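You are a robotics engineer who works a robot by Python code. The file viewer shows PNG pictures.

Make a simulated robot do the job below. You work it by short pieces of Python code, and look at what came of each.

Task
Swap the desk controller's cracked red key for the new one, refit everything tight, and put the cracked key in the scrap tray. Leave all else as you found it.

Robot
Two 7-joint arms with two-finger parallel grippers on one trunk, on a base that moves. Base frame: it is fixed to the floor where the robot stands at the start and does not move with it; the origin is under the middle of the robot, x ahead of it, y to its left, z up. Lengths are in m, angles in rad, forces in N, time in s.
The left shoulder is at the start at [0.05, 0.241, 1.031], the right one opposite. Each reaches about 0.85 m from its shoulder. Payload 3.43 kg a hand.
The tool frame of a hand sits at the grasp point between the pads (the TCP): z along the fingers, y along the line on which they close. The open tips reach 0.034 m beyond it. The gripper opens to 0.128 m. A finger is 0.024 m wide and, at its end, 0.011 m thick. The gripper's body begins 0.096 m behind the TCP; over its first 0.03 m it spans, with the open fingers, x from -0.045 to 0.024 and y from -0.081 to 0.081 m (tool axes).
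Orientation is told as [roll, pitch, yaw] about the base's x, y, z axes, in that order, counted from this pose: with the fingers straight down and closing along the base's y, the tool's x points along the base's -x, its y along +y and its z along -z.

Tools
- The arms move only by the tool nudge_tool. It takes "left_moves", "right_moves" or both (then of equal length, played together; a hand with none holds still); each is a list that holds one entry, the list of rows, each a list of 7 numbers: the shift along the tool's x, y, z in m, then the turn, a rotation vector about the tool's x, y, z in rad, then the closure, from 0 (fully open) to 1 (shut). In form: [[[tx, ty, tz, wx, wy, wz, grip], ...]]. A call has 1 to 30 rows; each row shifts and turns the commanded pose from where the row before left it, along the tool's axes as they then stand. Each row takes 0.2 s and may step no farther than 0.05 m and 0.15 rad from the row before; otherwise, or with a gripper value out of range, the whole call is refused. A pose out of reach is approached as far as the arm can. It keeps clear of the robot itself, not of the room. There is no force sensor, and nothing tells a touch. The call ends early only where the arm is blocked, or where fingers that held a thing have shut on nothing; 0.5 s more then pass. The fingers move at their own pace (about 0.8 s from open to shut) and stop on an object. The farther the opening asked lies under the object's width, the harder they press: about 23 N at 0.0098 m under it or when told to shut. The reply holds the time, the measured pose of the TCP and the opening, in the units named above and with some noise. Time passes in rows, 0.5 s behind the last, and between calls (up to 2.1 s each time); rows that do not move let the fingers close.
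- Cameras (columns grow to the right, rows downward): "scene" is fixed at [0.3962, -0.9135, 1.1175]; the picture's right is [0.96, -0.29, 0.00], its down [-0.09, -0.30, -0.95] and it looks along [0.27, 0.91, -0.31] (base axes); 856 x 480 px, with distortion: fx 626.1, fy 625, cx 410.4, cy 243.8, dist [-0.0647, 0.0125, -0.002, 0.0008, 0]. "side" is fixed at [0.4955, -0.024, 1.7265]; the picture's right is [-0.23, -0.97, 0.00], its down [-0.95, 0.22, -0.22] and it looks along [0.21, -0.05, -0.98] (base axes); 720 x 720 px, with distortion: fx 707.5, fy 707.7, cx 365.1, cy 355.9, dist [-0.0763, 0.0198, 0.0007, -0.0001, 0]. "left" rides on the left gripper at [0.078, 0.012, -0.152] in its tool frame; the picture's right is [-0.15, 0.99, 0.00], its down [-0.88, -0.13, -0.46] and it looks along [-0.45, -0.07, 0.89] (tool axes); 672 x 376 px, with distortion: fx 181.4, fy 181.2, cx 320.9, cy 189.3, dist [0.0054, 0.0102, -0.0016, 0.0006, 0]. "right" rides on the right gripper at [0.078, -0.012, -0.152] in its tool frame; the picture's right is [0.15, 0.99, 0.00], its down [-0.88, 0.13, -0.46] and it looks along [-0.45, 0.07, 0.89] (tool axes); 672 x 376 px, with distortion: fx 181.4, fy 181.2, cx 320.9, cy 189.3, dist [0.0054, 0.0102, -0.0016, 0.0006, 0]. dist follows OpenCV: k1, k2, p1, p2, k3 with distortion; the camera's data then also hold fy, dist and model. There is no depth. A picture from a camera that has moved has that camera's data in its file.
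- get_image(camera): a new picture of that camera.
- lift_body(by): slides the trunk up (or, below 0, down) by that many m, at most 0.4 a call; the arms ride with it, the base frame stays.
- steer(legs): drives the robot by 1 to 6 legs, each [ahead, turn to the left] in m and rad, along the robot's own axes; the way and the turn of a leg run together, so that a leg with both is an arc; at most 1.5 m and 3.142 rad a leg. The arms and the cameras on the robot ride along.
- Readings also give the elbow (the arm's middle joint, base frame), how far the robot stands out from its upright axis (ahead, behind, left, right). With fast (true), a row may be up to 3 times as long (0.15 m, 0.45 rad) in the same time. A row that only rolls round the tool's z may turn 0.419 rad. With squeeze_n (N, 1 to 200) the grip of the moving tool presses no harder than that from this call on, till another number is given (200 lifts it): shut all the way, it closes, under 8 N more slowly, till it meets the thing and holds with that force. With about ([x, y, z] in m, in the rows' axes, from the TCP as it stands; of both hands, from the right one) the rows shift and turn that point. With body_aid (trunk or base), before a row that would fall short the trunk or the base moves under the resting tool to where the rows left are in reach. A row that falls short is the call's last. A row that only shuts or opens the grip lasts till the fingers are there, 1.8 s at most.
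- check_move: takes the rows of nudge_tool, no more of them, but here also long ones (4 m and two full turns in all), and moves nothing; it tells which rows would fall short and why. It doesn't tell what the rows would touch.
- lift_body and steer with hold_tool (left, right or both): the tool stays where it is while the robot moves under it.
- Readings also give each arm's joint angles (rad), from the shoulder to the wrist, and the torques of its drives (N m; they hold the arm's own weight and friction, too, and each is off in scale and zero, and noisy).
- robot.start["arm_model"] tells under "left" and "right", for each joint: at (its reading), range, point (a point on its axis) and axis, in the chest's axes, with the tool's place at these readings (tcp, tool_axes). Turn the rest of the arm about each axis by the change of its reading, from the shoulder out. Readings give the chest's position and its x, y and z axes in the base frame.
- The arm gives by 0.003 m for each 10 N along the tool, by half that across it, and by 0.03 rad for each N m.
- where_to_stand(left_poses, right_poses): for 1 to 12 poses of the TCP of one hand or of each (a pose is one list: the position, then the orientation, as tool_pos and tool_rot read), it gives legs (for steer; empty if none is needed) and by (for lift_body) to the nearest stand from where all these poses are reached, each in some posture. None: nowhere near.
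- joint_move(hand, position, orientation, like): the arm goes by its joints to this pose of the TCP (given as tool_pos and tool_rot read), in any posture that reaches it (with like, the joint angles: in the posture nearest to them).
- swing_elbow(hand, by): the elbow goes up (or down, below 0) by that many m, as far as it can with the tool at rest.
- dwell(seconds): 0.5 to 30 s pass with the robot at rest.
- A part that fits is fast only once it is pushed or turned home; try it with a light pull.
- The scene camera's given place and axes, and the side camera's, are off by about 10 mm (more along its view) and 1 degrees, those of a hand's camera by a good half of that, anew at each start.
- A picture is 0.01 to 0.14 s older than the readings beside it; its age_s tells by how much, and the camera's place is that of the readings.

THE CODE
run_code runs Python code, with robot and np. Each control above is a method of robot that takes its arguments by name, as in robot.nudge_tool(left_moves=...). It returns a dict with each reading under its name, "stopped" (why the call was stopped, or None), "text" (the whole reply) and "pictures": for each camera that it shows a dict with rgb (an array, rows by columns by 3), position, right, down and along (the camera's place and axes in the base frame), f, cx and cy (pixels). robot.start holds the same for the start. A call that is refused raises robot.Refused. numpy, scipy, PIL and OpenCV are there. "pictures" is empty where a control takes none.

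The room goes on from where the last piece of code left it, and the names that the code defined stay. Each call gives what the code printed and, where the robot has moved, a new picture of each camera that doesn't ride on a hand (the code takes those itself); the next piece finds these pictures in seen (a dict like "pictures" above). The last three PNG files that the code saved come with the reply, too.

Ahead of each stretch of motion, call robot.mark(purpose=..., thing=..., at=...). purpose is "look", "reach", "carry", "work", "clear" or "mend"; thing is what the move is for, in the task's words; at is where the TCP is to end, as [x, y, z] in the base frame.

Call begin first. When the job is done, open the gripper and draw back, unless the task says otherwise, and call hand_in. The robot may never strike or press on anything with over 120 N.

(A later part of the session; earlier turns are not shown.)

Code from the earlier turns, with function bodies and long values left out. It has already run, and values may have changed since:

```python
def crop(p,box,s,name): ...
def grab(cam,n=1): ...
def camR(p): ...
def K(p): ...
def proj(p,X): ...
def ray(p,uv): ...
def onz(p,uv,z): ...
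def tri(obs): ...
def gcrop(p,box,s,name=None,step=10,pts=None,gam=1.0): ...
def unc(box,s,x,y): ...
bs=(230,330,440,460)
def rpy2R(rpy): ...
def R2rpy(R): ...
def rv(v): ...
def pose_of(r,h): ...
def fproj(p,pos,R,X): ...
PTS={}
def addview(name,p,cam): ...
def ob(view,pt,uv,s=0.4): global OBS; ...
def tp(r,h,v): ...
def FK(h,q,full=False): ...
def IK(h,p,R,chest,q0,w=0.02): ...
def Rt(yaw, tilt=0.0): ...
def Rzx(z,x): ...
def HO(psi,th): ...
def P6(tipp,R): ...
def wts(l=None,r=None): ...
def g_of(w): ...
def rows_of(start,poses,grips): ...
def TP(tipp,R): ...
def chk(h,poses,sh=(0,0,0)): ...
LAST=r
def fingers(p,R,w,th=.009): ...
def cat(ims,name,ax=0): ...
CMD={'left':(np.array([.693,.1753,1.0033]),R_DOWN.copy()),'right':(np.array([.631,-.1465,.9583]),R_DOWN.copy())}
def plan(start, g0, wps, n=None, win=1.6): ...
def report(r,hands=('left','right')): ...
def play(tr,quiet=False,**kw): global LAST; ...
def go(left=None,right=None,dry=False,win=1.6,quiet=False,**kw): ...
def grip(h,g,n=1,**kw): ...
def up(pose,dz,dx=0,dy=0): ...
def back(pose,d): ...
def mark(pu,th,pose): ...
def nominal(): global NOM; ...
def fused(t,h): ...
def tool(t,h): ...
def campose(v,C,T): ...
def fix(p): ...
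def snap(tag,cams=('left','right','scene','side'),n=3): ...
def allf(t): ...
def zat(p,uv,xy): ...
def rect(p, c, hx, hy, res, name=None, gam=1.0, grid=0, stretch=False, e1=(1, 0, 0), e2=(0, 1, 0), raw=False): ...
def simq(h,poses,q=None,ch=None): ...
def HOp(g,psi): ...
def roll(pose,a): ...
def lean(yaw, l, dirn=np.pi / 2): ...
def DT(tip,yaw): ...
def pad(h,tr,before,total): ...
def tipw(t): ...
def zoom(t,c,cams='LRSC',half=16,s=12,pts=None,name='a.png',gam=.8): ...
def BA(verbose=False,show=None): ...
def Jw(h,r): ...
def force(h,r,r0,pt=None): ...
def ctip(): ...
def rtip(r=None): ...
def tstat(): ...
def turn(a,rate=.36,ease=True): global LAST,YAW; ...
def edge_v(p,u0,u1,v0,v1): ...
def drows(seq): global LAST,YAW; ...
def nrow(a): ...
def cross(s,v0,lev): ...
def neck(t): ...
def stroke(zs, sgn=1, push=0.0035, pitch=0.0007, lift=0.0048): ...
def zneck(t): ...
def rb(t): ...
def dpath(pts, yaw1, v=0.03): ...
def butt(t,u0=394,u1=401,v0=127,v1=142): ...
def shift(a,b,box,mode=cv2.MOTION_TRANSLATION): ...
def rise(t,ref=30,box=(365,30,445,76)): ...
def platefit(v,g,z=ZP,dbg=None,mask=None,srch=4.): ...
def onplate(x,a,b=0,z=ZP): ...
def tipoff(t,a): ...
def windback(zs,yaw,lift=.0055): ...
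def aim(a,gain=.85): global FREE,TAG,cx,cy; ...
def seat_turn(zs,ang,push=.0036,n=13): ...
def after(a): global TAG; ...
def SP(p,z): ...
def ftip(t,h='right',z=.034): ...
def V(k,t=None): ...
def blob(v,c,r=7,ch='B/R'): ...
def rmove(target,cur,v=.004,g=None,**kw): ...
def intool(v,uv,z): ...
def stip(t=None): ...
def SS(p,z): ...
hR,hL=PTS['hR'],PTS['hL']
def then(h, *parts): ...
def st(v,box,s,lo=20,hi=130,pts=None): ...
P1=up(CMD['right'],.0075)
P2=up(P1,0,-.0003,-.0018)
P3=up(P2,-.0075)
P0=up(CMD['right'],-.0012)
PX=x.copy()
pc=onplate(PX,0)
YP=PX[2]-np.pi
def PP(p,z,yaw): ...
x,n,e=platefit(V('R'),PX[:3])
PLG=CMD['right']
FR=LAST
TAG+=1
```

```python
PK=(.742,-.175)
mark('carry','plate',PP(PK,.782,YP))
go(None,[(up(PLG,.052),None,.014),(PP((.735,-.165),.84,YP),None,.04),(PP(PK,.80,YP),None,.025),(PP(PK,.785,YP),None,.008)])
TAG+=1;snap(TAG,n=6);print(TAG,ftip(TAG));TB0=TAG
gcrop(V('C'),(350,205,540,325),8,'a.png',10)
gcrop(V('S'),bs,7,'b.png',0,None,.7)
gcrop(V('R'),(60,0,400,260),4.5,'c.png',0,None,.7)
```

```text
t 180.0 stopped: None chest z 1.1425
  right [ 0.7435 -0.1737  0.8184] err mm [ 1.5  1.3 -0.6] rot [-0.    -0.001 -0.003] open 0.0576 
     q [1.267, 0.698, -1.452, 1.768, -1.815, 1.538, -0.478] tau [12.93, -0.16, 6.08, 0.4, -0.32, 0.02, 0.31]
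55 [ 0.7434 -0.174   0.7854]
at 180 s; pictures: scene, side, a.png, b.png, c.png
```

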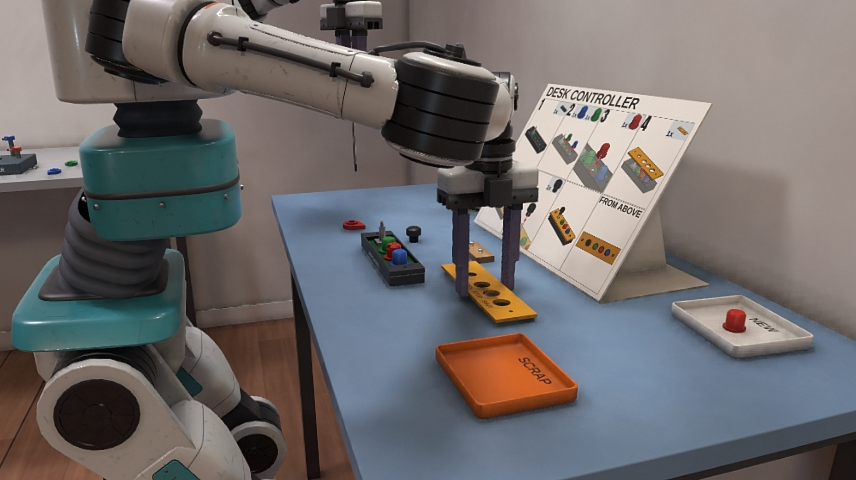

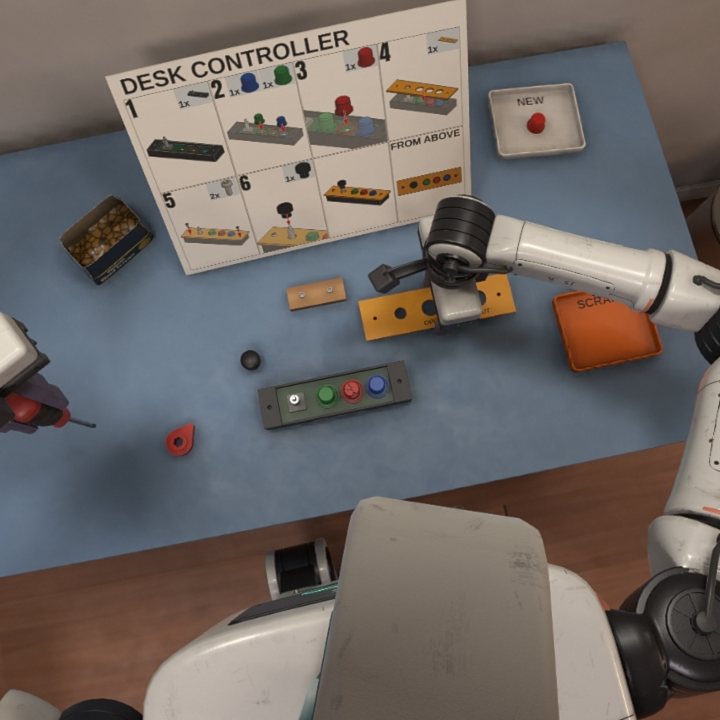

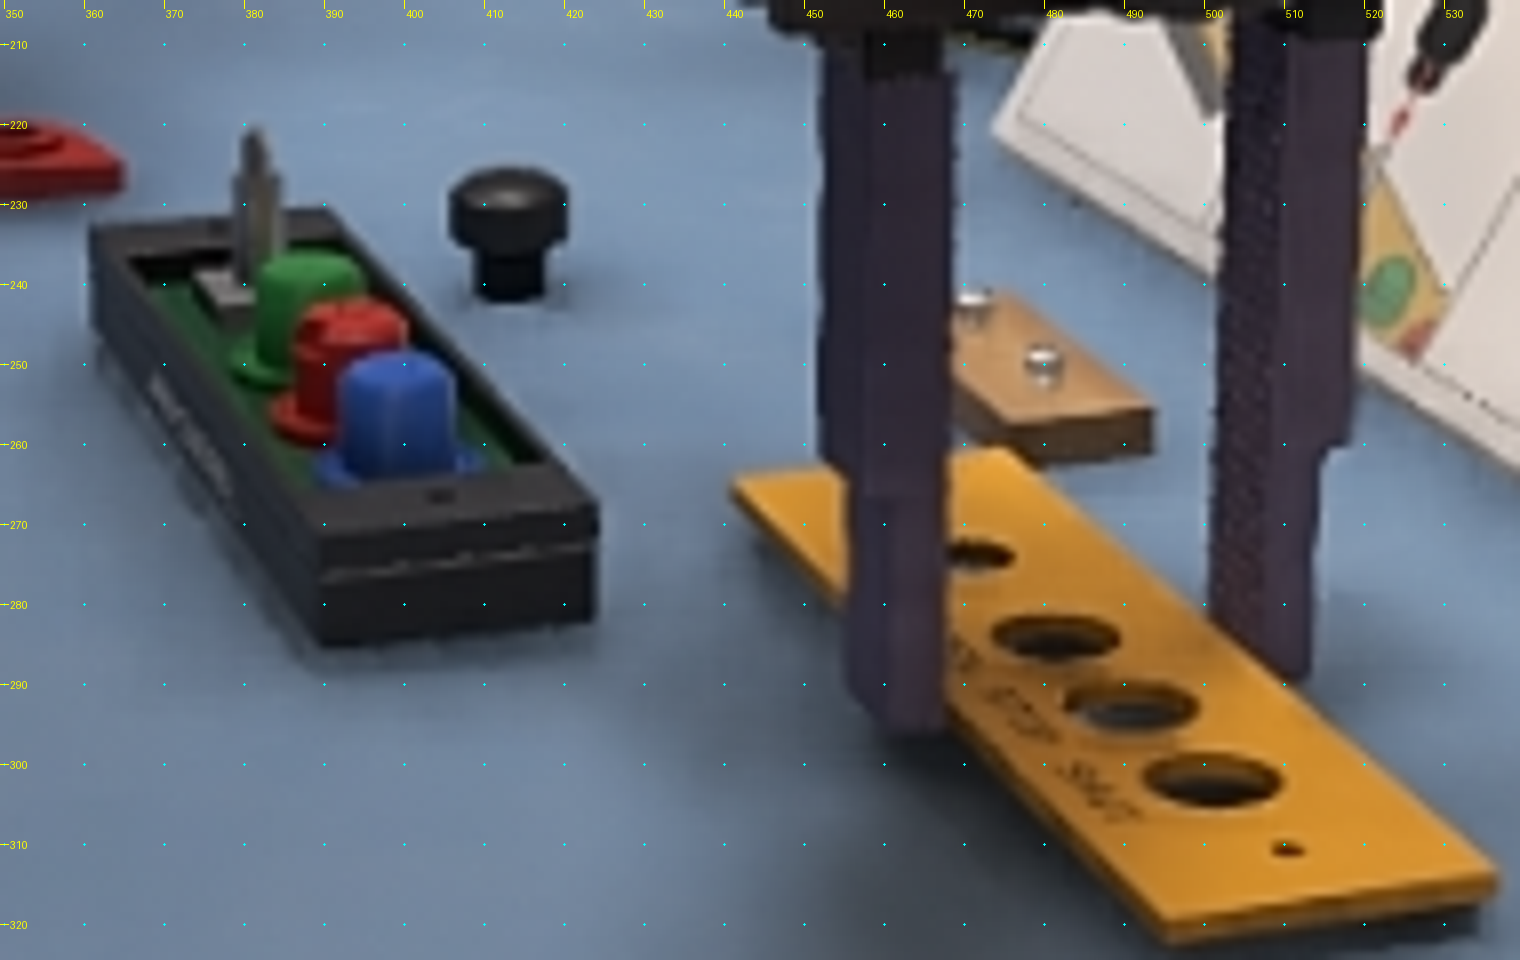

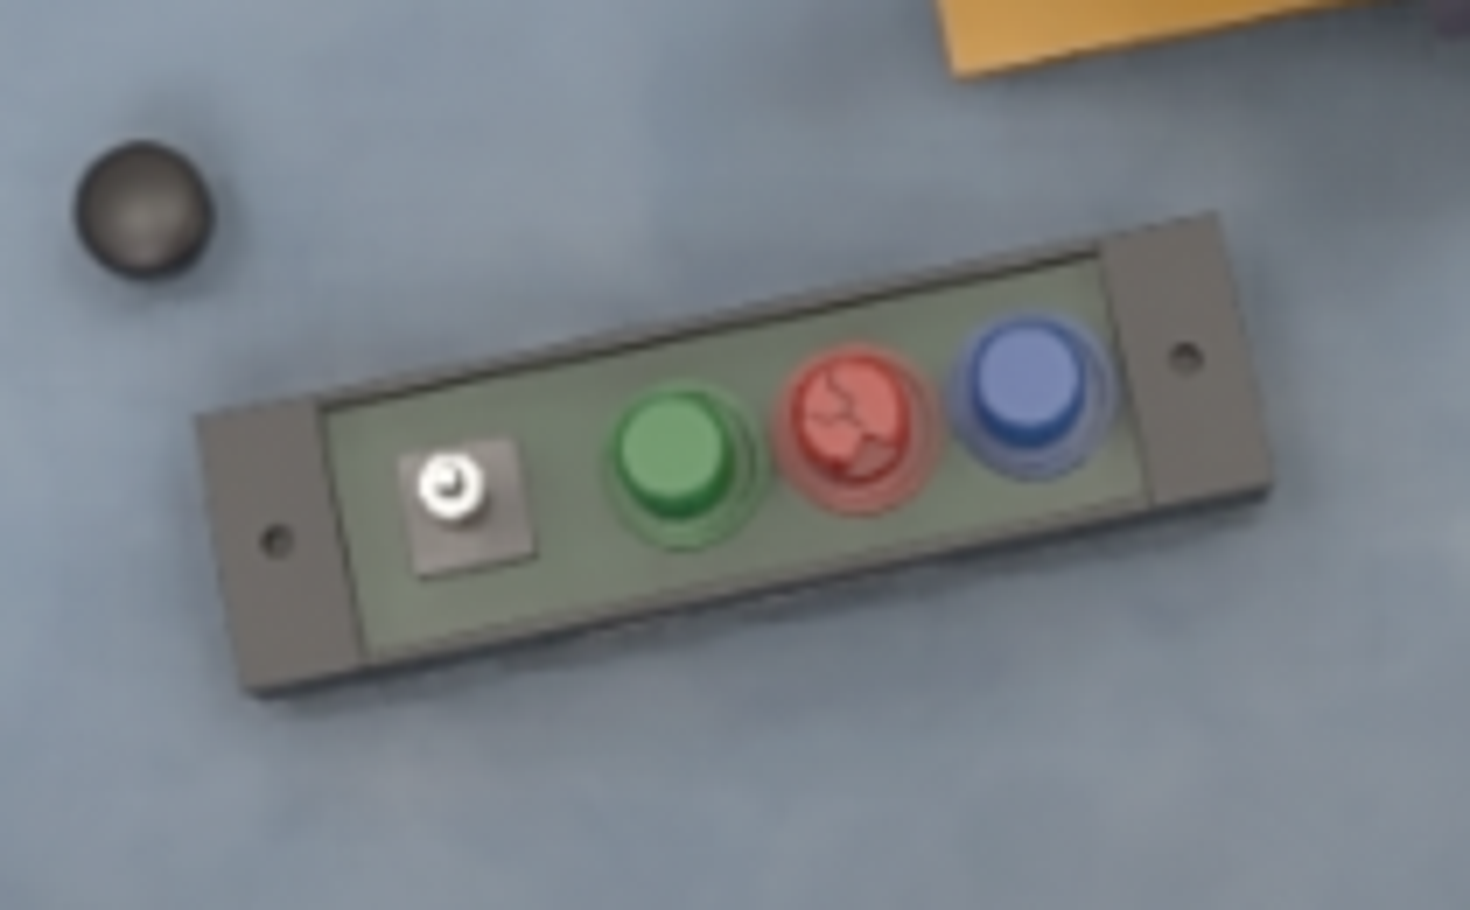

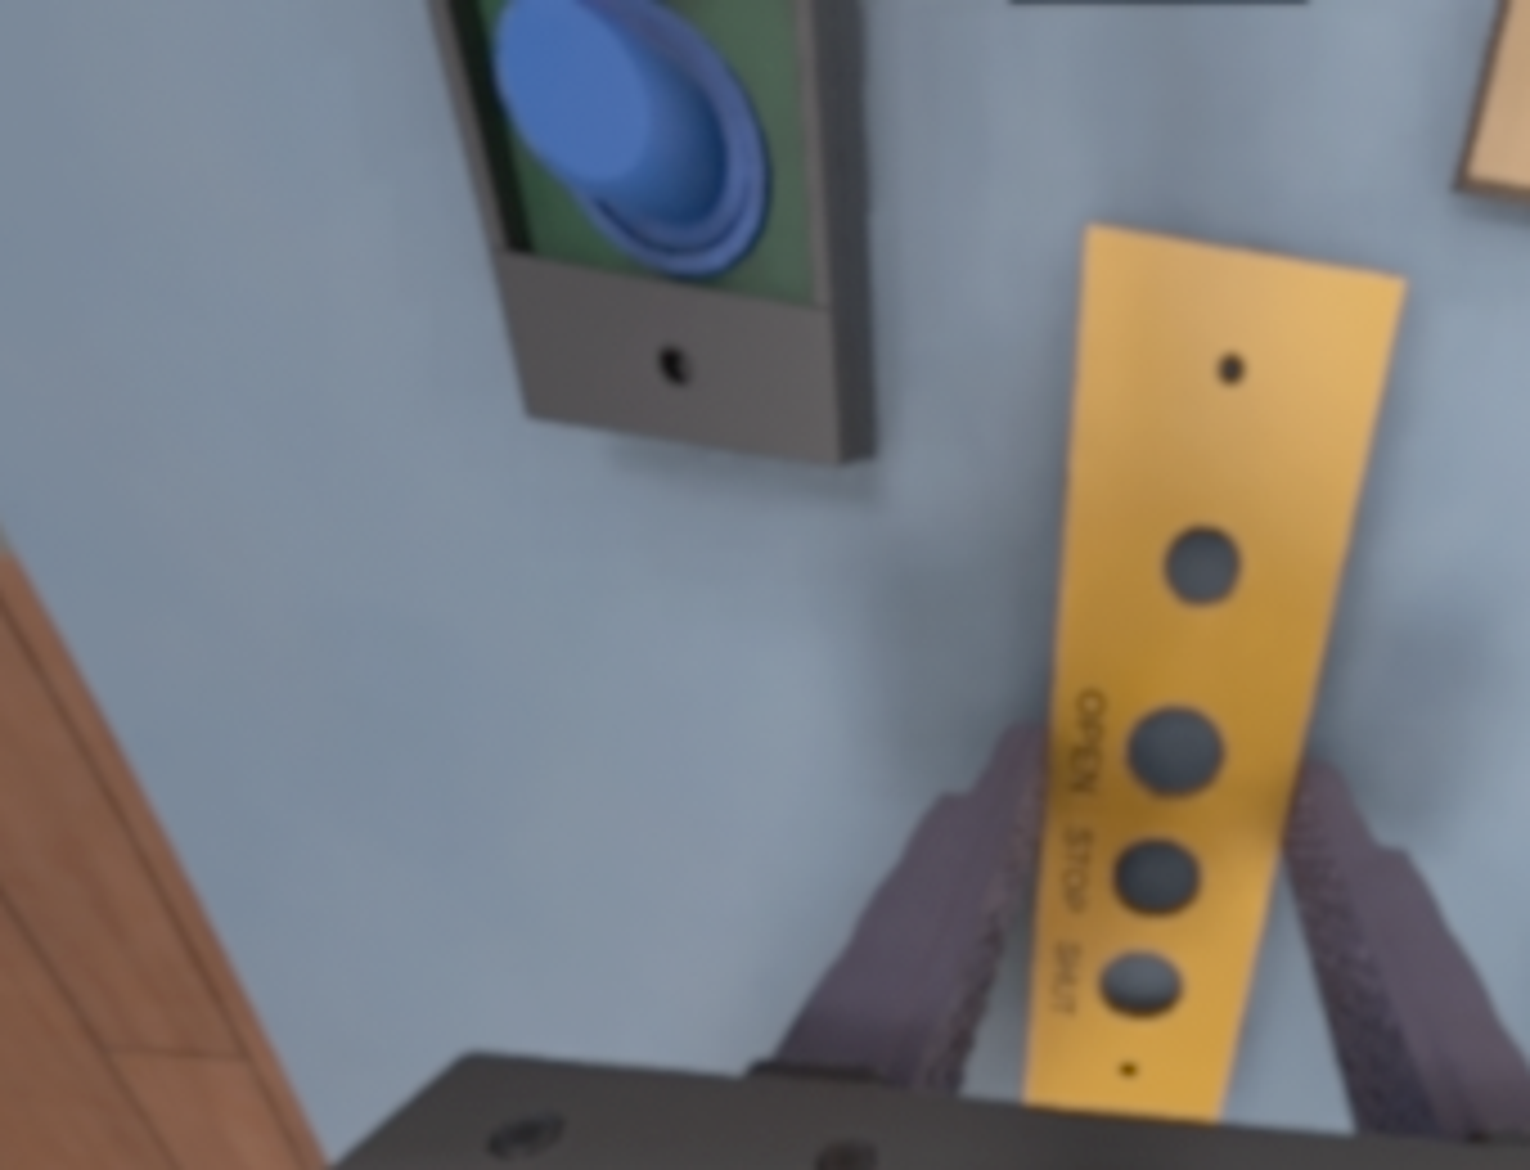

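```python
S=fix(V('S'));C=fix(V('C'))
bhL=onz(S,unc(bs,7,277,540.5),.8066);bhR=onz(S,unc(bs,7,1185,357),.8066)
print(bhL,bhR,tri([(S,unc(bs,7,1185,357)),(C,unc((350,205),8,441,496))]))
for n_,xy,z in [('ringR',(858,429),.8005),('ringG',(686,464),.8005),('ringB',(1032,394),.8005),('red',(850,413),.8203),('green',(673,449),.8203),('blue',(1027,378),.8203),('post',(446,478),.839),('shoulder',(451,487),.829)]: print(n_,onz(S,unc(bs,7,*xy),z))
FR=LAST
go(None,[(up(CMD['right'],-.0042),None,.002)],win=1)
TAG+=1;snap(TAG,('right','scene'),4);print(TAG,ftip(TAG),force('right',LAST,FR,[0,0,.034]))
cat([gcrop(V('C',t),(435,250,545,330),7,None,10) for t in(TAG-1,TAG)],'a.png')
print(shift(V('C',TAG-1),V('C'),(470,275,520,315)),shift(V('C',TAG-1),V('C'),(440,170,535,210)))
```

```text
[0.6547 0.0803 0.8066] [ 0.6499 -0.0953  0.8066] (array([ 0.6501, -0.0953,  0.8055]), [array([0. , 0.1]), array([ 0.1, -0. ])])
ringR [ 0.6516 -0.0317  0.8005]
ringG [0.6525 0.0018 0.8005]
ringB [ 0.6507 -0.0656  0.8005]
red [ 0.6515 -0.0307  0.8203]
green [0.6524 0.0031 0.8203]
blue [ 0.6504 -0.0644  0.8203]
post [0.6532 0.0443 0.839 ]
shoulder [0.6532 0.0444 0.829 ]
t 181.0 stopped: None chest z 1.1425
  right [ 0.7424 -0.1737  0.8154] err mm [0.4 1.3 0.6] rot [-0.    -0.001 -0.003] open 0.0576 
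     q [1.26, 0.7, -1.454, 1.768, -1.822, 1.531, -0.48] tau [12.77, -0.2, 6.36, 0.33, -0.22, -0.05, 0.24]
56 [ 0.742  -0.1743  0.7814] [ 0.1355 -0.3437 -0.3224]
[-0.2326  2.5923] [-0.6327  2.6296]
at 181 s; pictures: scene, side, a.png
```

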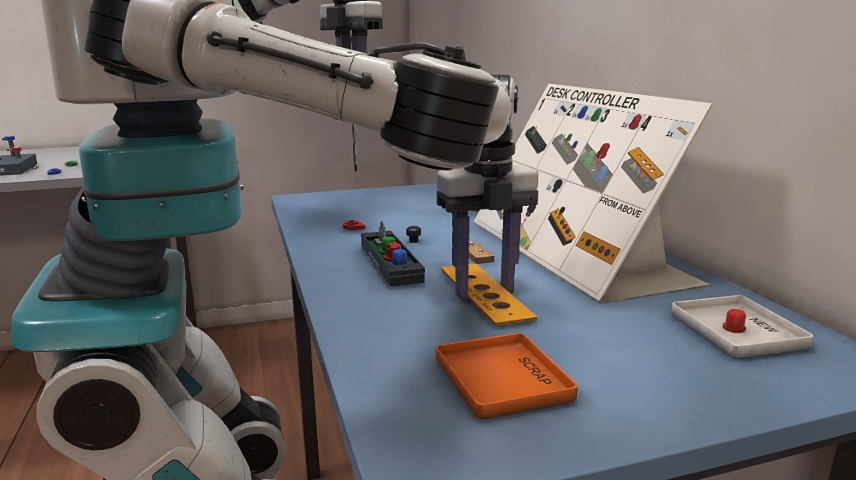

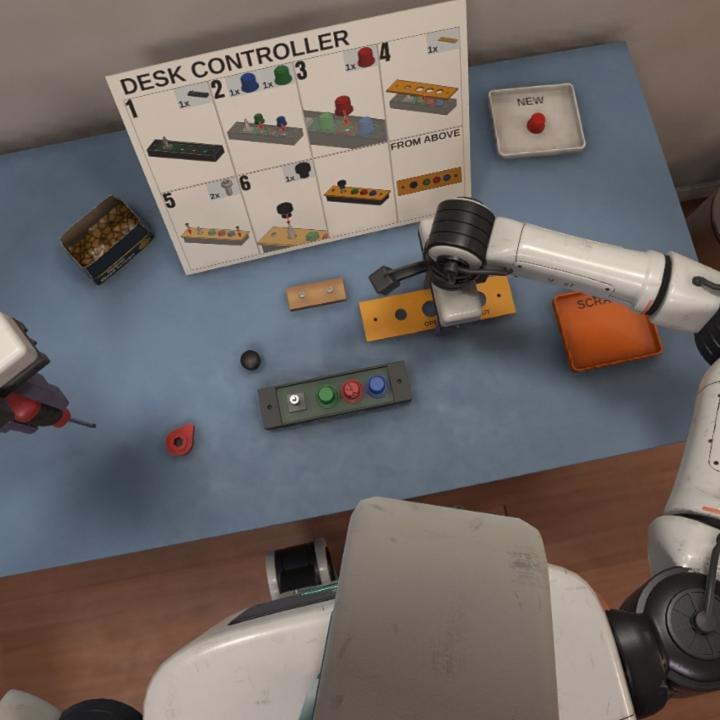

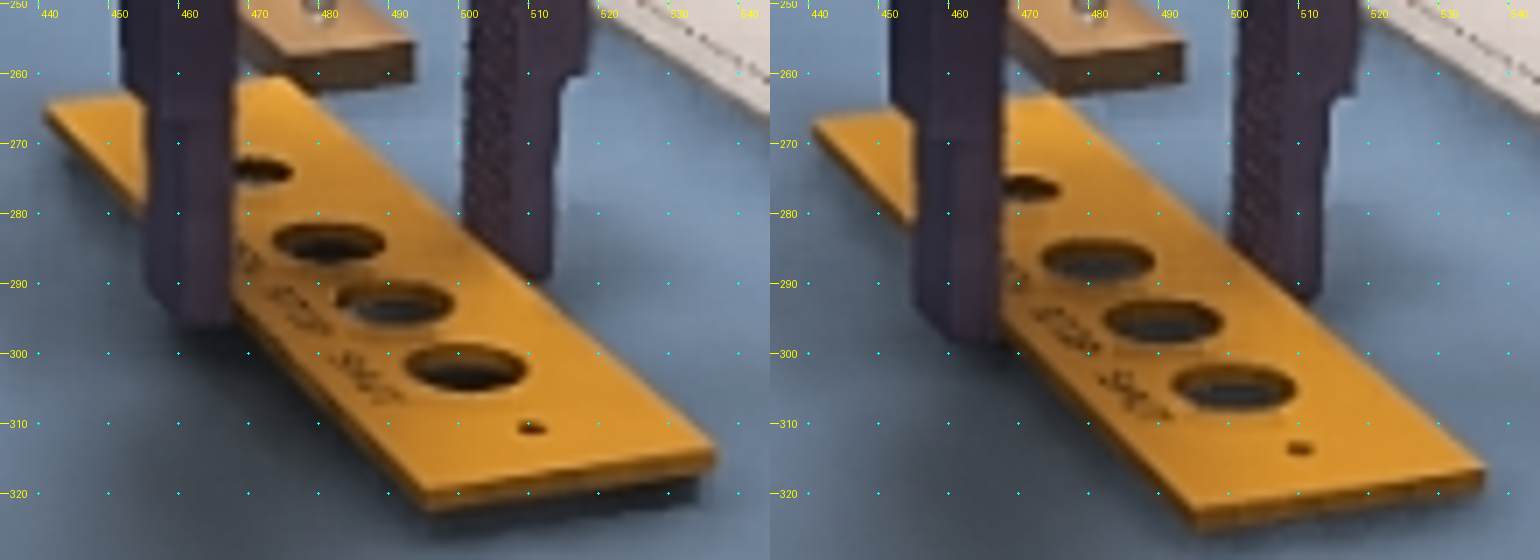

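```python
PLK=CMD['right']
mark('clear','plate',up(PLK,.03))
grip('right',g_of(.072),quiet=True)
TAG+=1;snap(TAG,('scene',),4);print('drop px',shift(V('C',TAG-1),V('C'),(490,298,540,328)))
KY=np.array([.6515,-.0307,.809]);YB=np.arctan2(*(bhL-bhR)[1::-1])-np.pi;print(YB)
mark('reach','cracked red key',PP(KY,.809,YB))
go(None,[(up(PLK,.03),None,.015),(PP((.69,-.09),.845,YB),g_of(.04),.04),(PP(KY+[-.0005,-.001,0],.842,YB),g_of(.034),.025),(PP(KY+[-.0005,-.001,0],.822,YB),None,.01)])
TAG+=1;snap(TAG,n=4);print(TAG,ftip(TAG))
zoom(TAG,KY+[0,0,.011],'RC',28,14,[KY+[0,0,.0113],ftip(TAG)])
```

```text
drop px [-0.0994  1.2933]
-1.598032375596701
t 184.4 stopped: None chest z 1.1425
  right [ 0.6516 -0.0321  0.8544] err mm [ 0.6 -0.4 -1.6] rot [-0.001  0.007 -0.001] open 0.0339 
     q [1.306, 0.356, -1.464, 1.929, -1.796, 1.669, 0.005] tau [12.11, -0.64, 5.91, 0.66, -0.3, -0.05, 0.23]
58 [ 0.6525 -0.0327  0.8211]
at 184 s; pictures: scene, side, a.png
```

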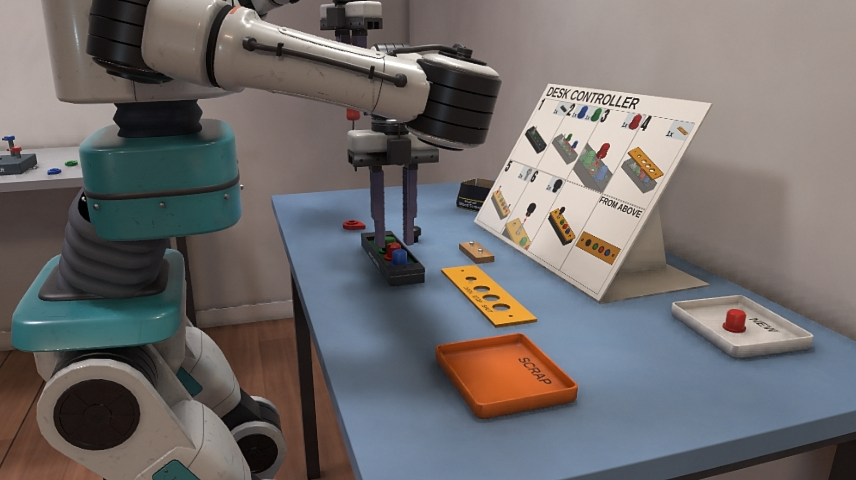

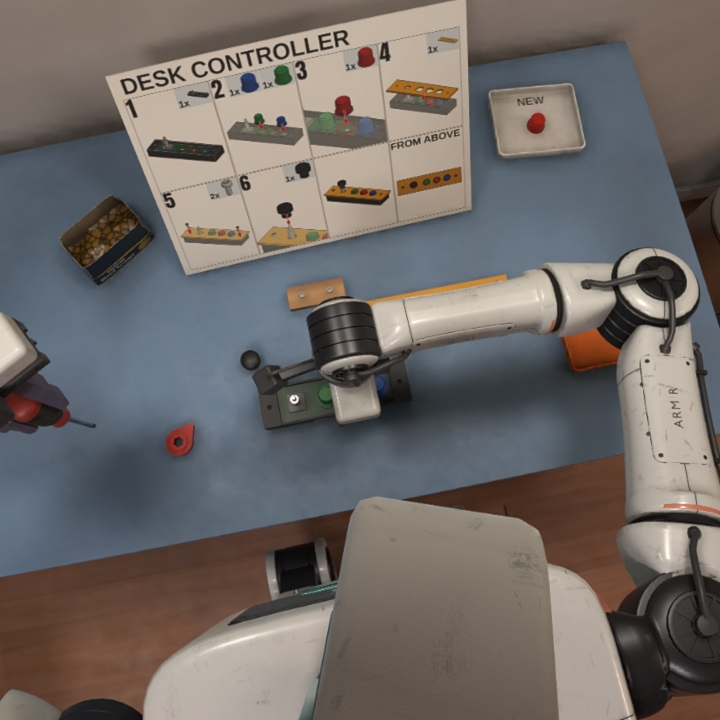

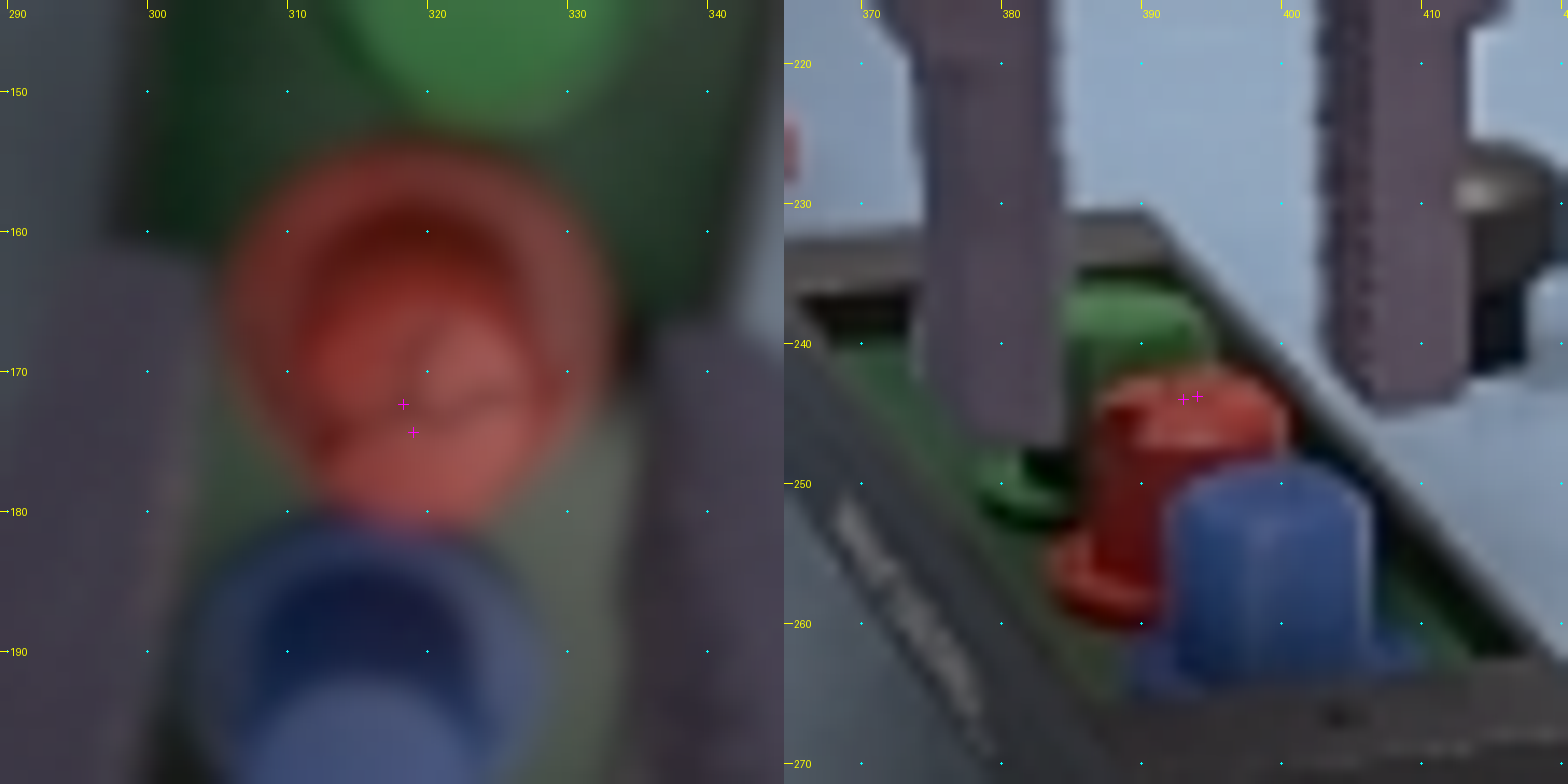

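```python
go(None,[(up(CMD['right'],-.0122,.0001,.0008),g_of(.031),.005)],win=1,quiet=True)
grip('right',1.,squeeze_n=10)
TAG+=1;snap(TAG,('right','scene'),4);print(TAG,ftip(TAG));TK=TAG;FR=LAST
assert .018<LAST['right_opening']<.024
SC_=PP((.660,-.394),.7955,-2.5)
mark('carry','cracked red key',SC_)
go(None,[(up(CMD['right'],.006),None,.004),(up(CMD['right'],.03),None,.012)],win=1)
TAG+=1;snap(TAG,('right','scene'),4);print(TAG,ftip(TAG),force('right',LAST,FR,[0,0,.034]))
cat([zoom(t,KY+[0,0,.015],'RC',28,11,None,None) for t in(TAG-1,TAG)],'a.png',1)
```

```text
t 186.7 stopped: None chest z 1.1425
  right [ 0.6518 -0.0301  0.8421] err mm [ 0.7  0.8 -1.7] rot [-0.001  0.007 -0.001] open 0.0212 
     q [1.29, 0.349, -1.482, 1.915, -1.819, 1.653, 0.002] tau [12.39, -1.37, 5.95, 0.34, -0.33, -0.01, 0.26]
59 [ 0.6516 -0.0306  0.8093]
t 188.1 stopped: None chest z 1.1425
  right [ 0.6504 -0.0308  0.8747] err mm [-0.7  0.1  0.9] rot [-0.001  0.007  0.001] open 0.0212 
     q [1.337, 0.347, -1.435, 1.937, -1.752, 1.702, 0.019] tau [12.76, -1.35, 6.09, 0.06, -0.25, 0.06, 0.29]
60 [ 0.6511 -0.0309  0.8401] [ 0.1689  0.304  -0.6311]
at 188 s; pictures: scene, side, a.png
```

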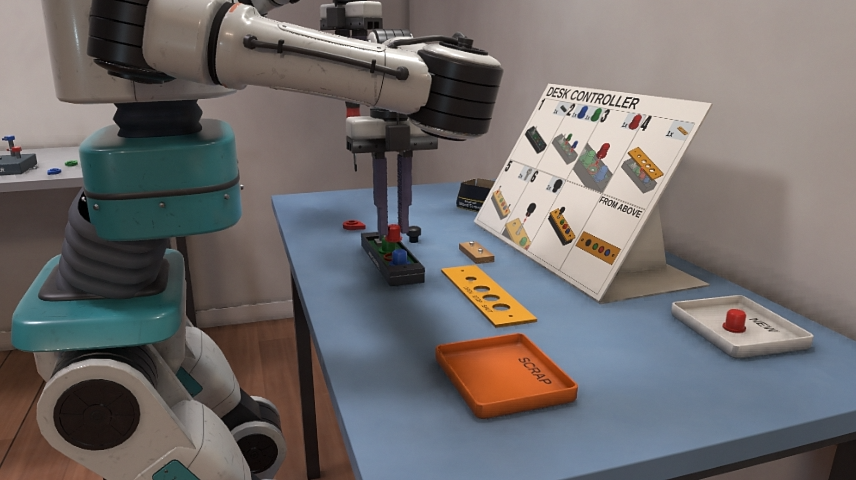

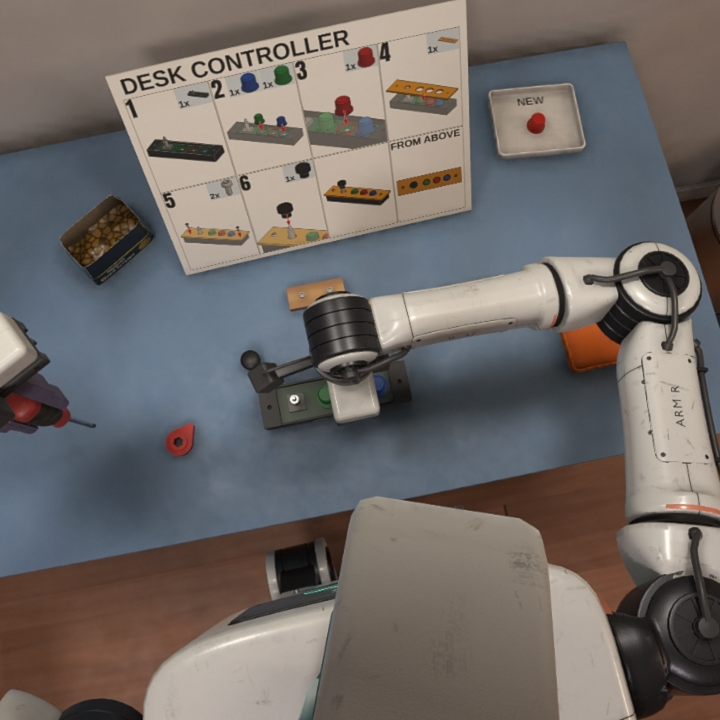

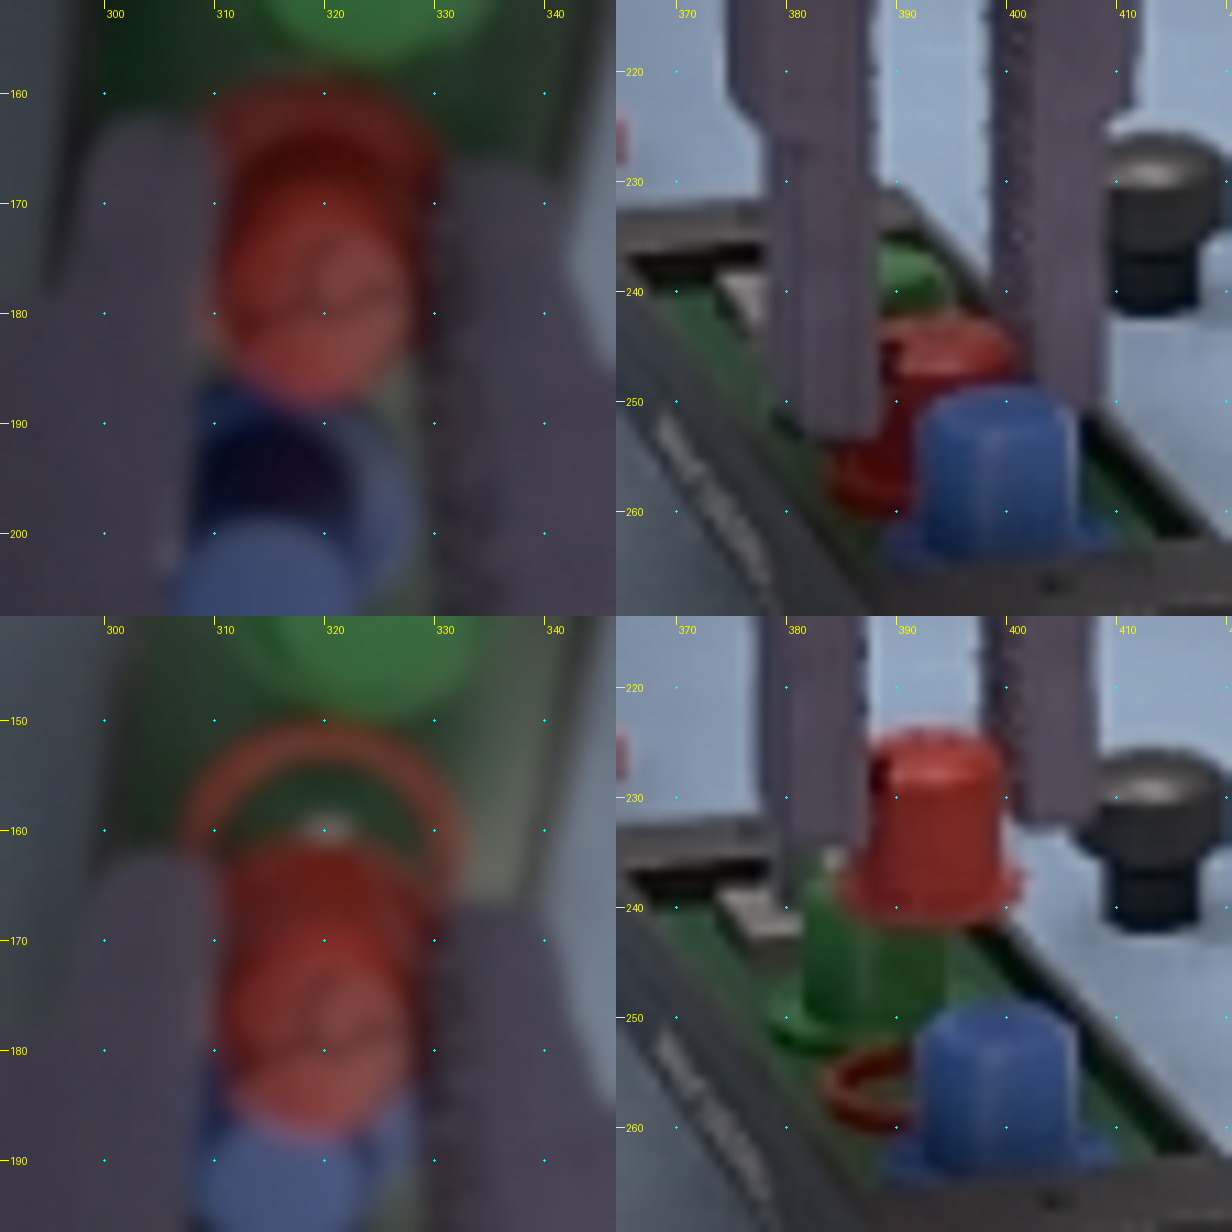

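```python
C=fix(V('C'));ft=ftip(TAG);dv=ft-C['position'];dv[2]=0;dv/=np.linalg.norm(dv)
kb=zat(C,(393.3,241.6),ft-dv*.0127)[2];print('key bottom',kb,'below tips',ft[2]-kb)
nk=PTS['new'];dv=nk-C['position'];dv[2]=0;dv/=np.linalg.norm(dv);nb=zat(C,(735,332.3),nk-dv*.0127);print('new key',nk,'bottom',nb)
KB=ft[2]-kb
SC_=PP((.660,-.394),.7835+KB+.001,-2.5)
Rw=[(PP((.652,-.07),.852,YB-.1),None,.03),(up(SC_,.05,0,.02),None,.045),(up(SC_,.012),None,.025),(SC_,None,.006)]
FR=LAST;go(None,Rw,dry=True);go(None,Rw)
TAG+=1;snap(TAG,n=5);print(TAG,ftip(TAG));TE=TAG
gcrop(V('C'),(430,300,590,430),8,'a.png',10)
gcrop(V('S'),bs,7,'b.png',0,None,.7)
```

```text
key bottom 0.8284919136384981 below tips 0.01165277840974177
new key [ 0.9838 -0.3879  0.8052] bottom [ 0.9765 -0.3988  0.7838]
14 rows: every row is in reach
t 191.1 stopped: None chest z 1.1425
  right [ 0.6596 -0.3938  0.8304] err mm [-0.4  0.2  0.2] rot [-0.003  0.     0.003] open 0.0212 
     q [1.1, 1.405, -1.307, 2.002, -1.728, 1.421, -0.045] tau [7.24, 3.51, 5.89, 0.0, -0.28, -0.03, 0.25]
61 [ 0.6597 -0.3943  0.7967]
at 191 s; pictures: scene, side, a.png, b.png
```

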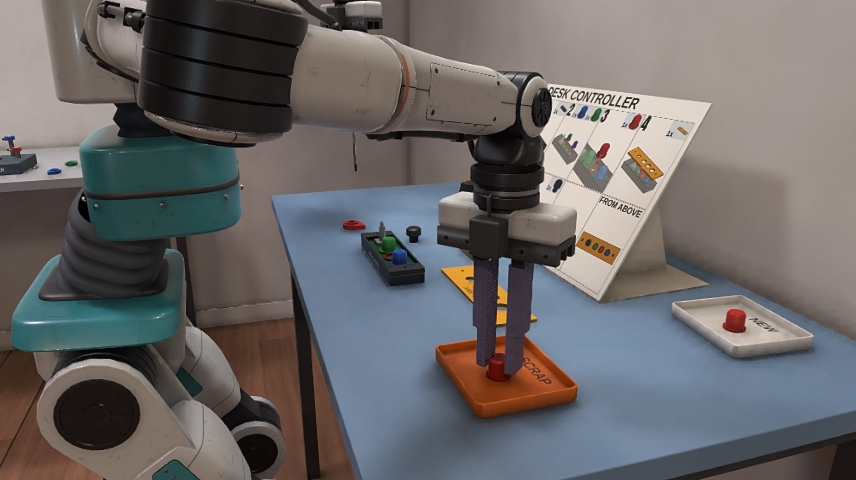

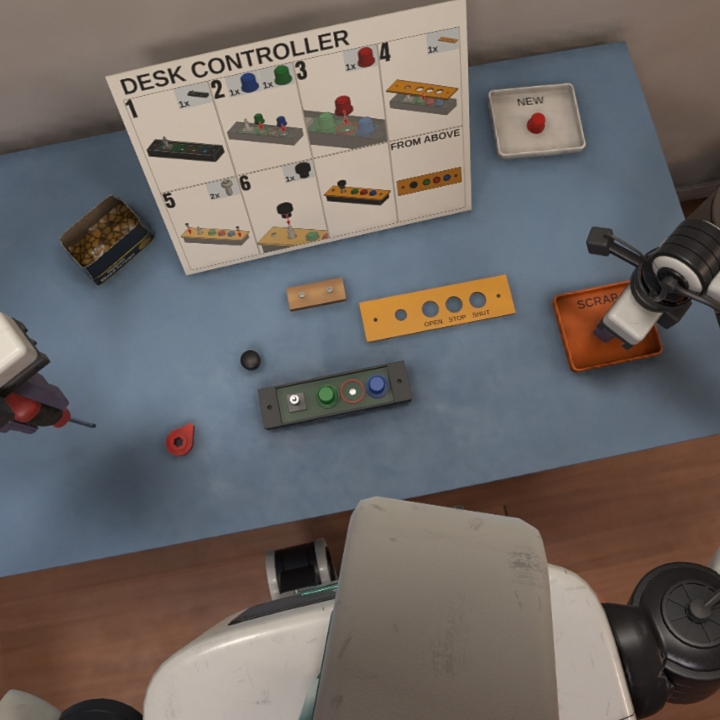

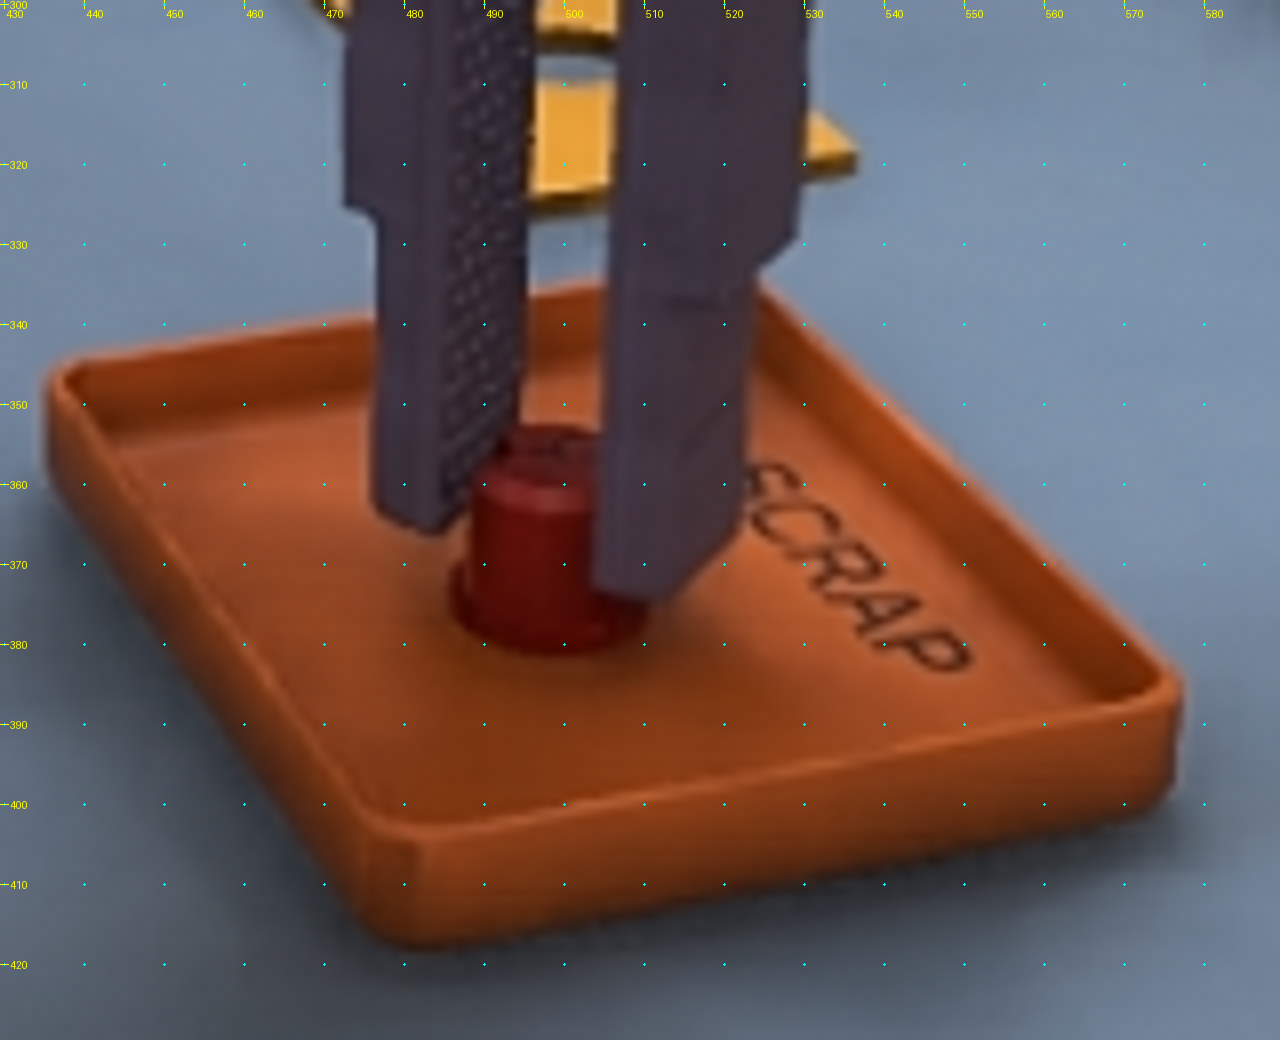

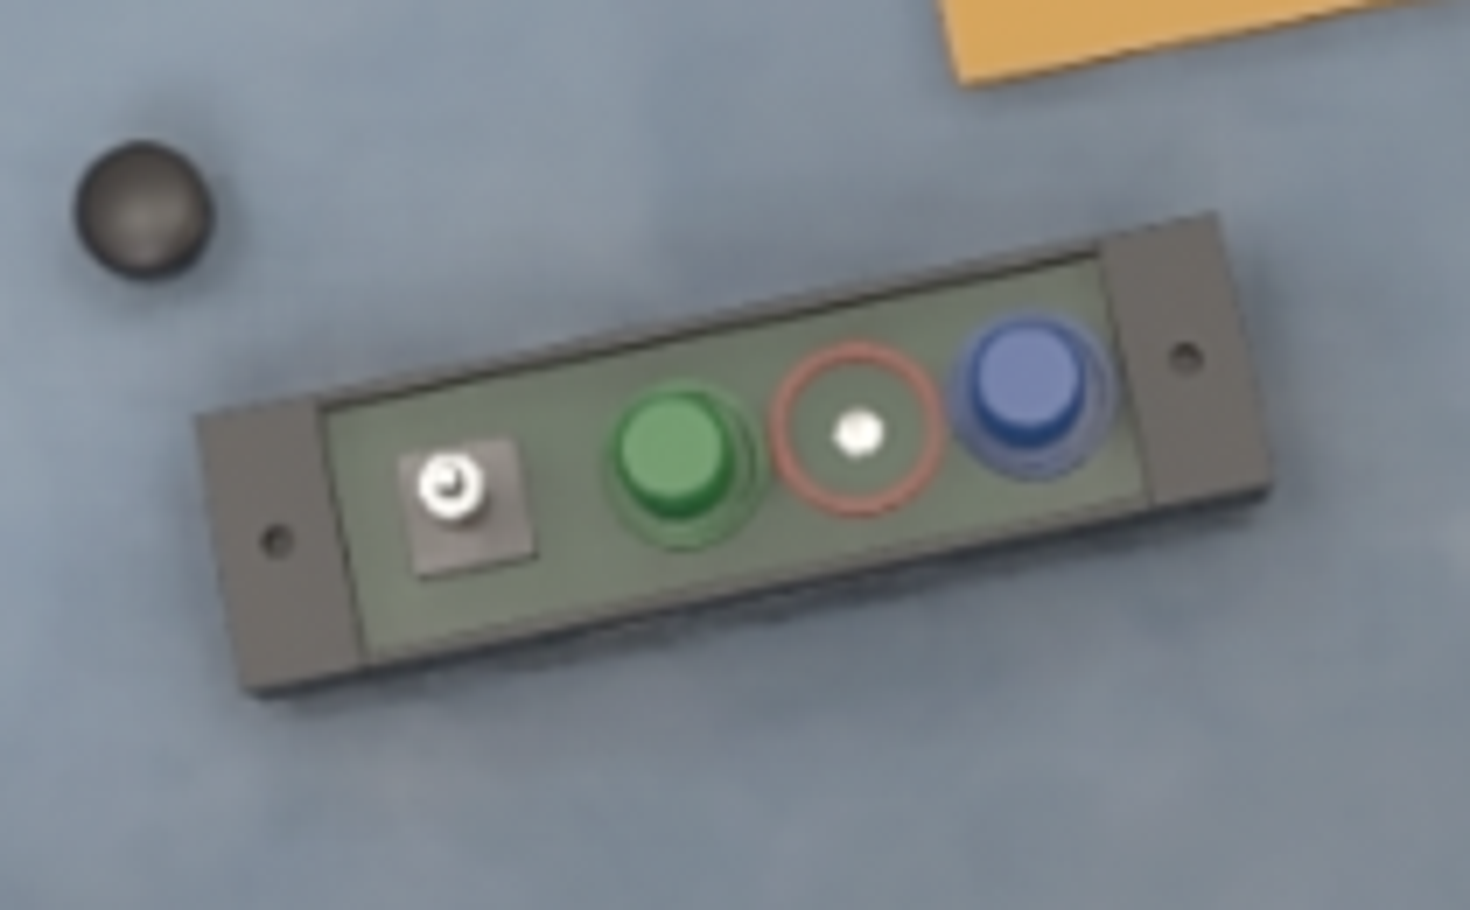

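```python
def NKp(tl,z=.7965): return TP((nk[0],nk[1],z),Rt(-3.36,tl))
for tl in(.15,.2,.25,.3):
    P_=NKp(tl);q,e,er=IK('right',*P_,np.array(LAST['chest position']),np.array([1.3,.5,-1.4,.7,-1.9,1.1,.4]))
    print(tl,chk('right',[up(CMD['right'],.04),up(P_,.04),P_]),q.round(2),round(e,4))
```

```text
0.15 right hand would fall short: row 2, 3 (row 2: the arm is stretched; short by 0.013 m and 0.035 rad; no clear posture reaches the last pose from here; it does with the base 0.1 m ahead and 0.0 to the left; it does with the tool turned by [0.279, -0.436, 0.052] rad about the base axes; with body_aid the robot looks for a place from which the rows are in reach) [ 1.42  0.29 -1.33  0.13 -1.8   1.28  0.06] 0.0087
0.2 right hand would fall short: row 3 (row 3: the arm is stretched; short by 0.01 m and 0.0 rad; the last pose is in reach with the trunk moved by -0.05 m; with body_aid the robot looks for a place from which the rows are in reach) [ 1.41  0.3  -1.32  0.17 -1.81  1.25  0.08] 0.0006
0.25 every row is in reach [ 1.37  0.48 -1.36  0.53 -1.83  1.23  0.27] 0.0
0.3 every row is in reach [ 1.35  0.56 -1.38  0.69 -1.86  1.19  0.37] 0.0
at 191 s; pictures: scene, side
```

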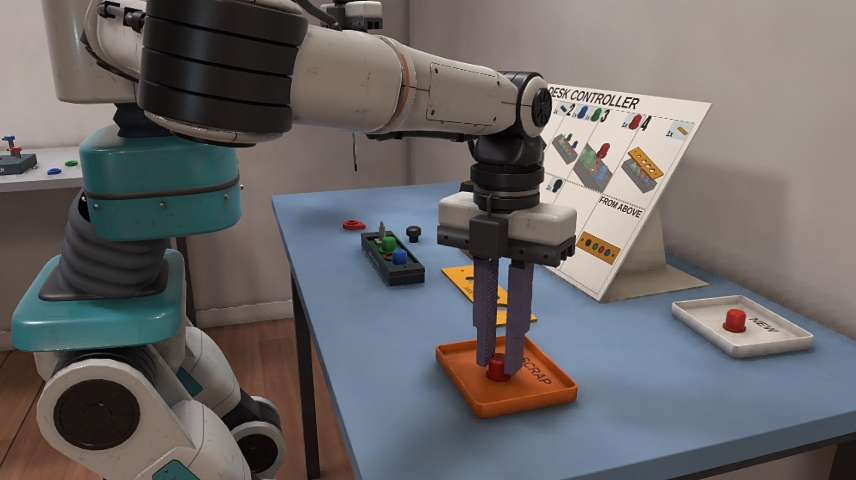

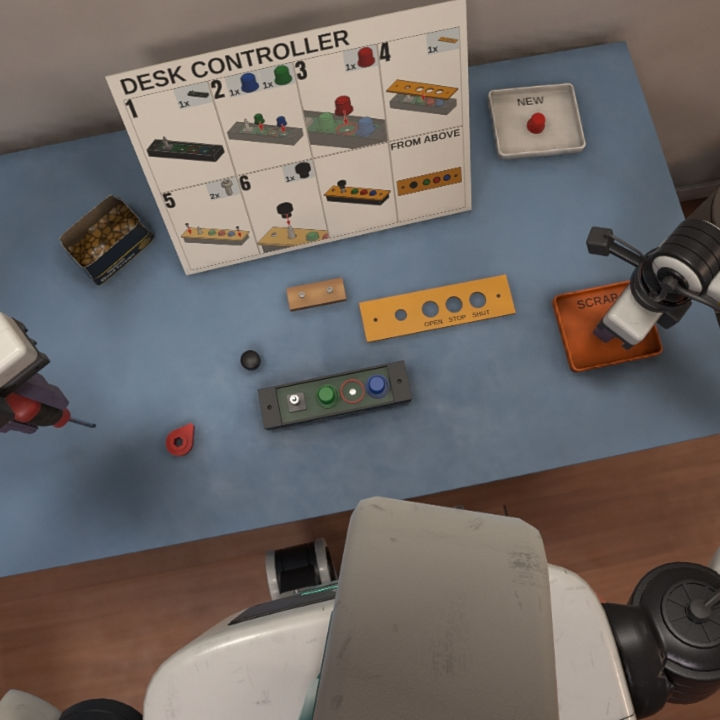

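```python
TL=.29;NK=NKp(TL,.7968)
P0=up(CMD['right'],-.001)
play(then('right',[(P0,None,.003)],('grip',g_of(.036),2)),quiet=True)
mark('reach','new key',NK)
go(None,[(up(P0,.035),None,.02),(up(NK,.05,-.04,0),g_of(.04),.045),(up(NK,.028,-.003),None,.02),(up(NK,.013),None,.01)])
TAG+=1;snap(TAG,('right','scene','side'),4);print(TAG,ftip(TAG))
zoom(TAG,nk,'RCS',28,9,[nk,ftip(TAG)])
```

```text
t 195.3 stopped: None chest z 1.1425
  right [ 0.9739 -0.3859  0.8415] err mm [-0.4 -0.1 -0.9] rot [0.003 0.003 0.001] open 0.0392 
     q [1.339, 0.539, -1.258, 0.67, -1.936, 1.262, 0.335] tau [17.05, 1.24, 3.86, 1.09, -0.46, -0.36, 0.3]
62 [ 0.984  -0.3878  0.8091]
at 195 s; pictures: scene, side, a.png
```

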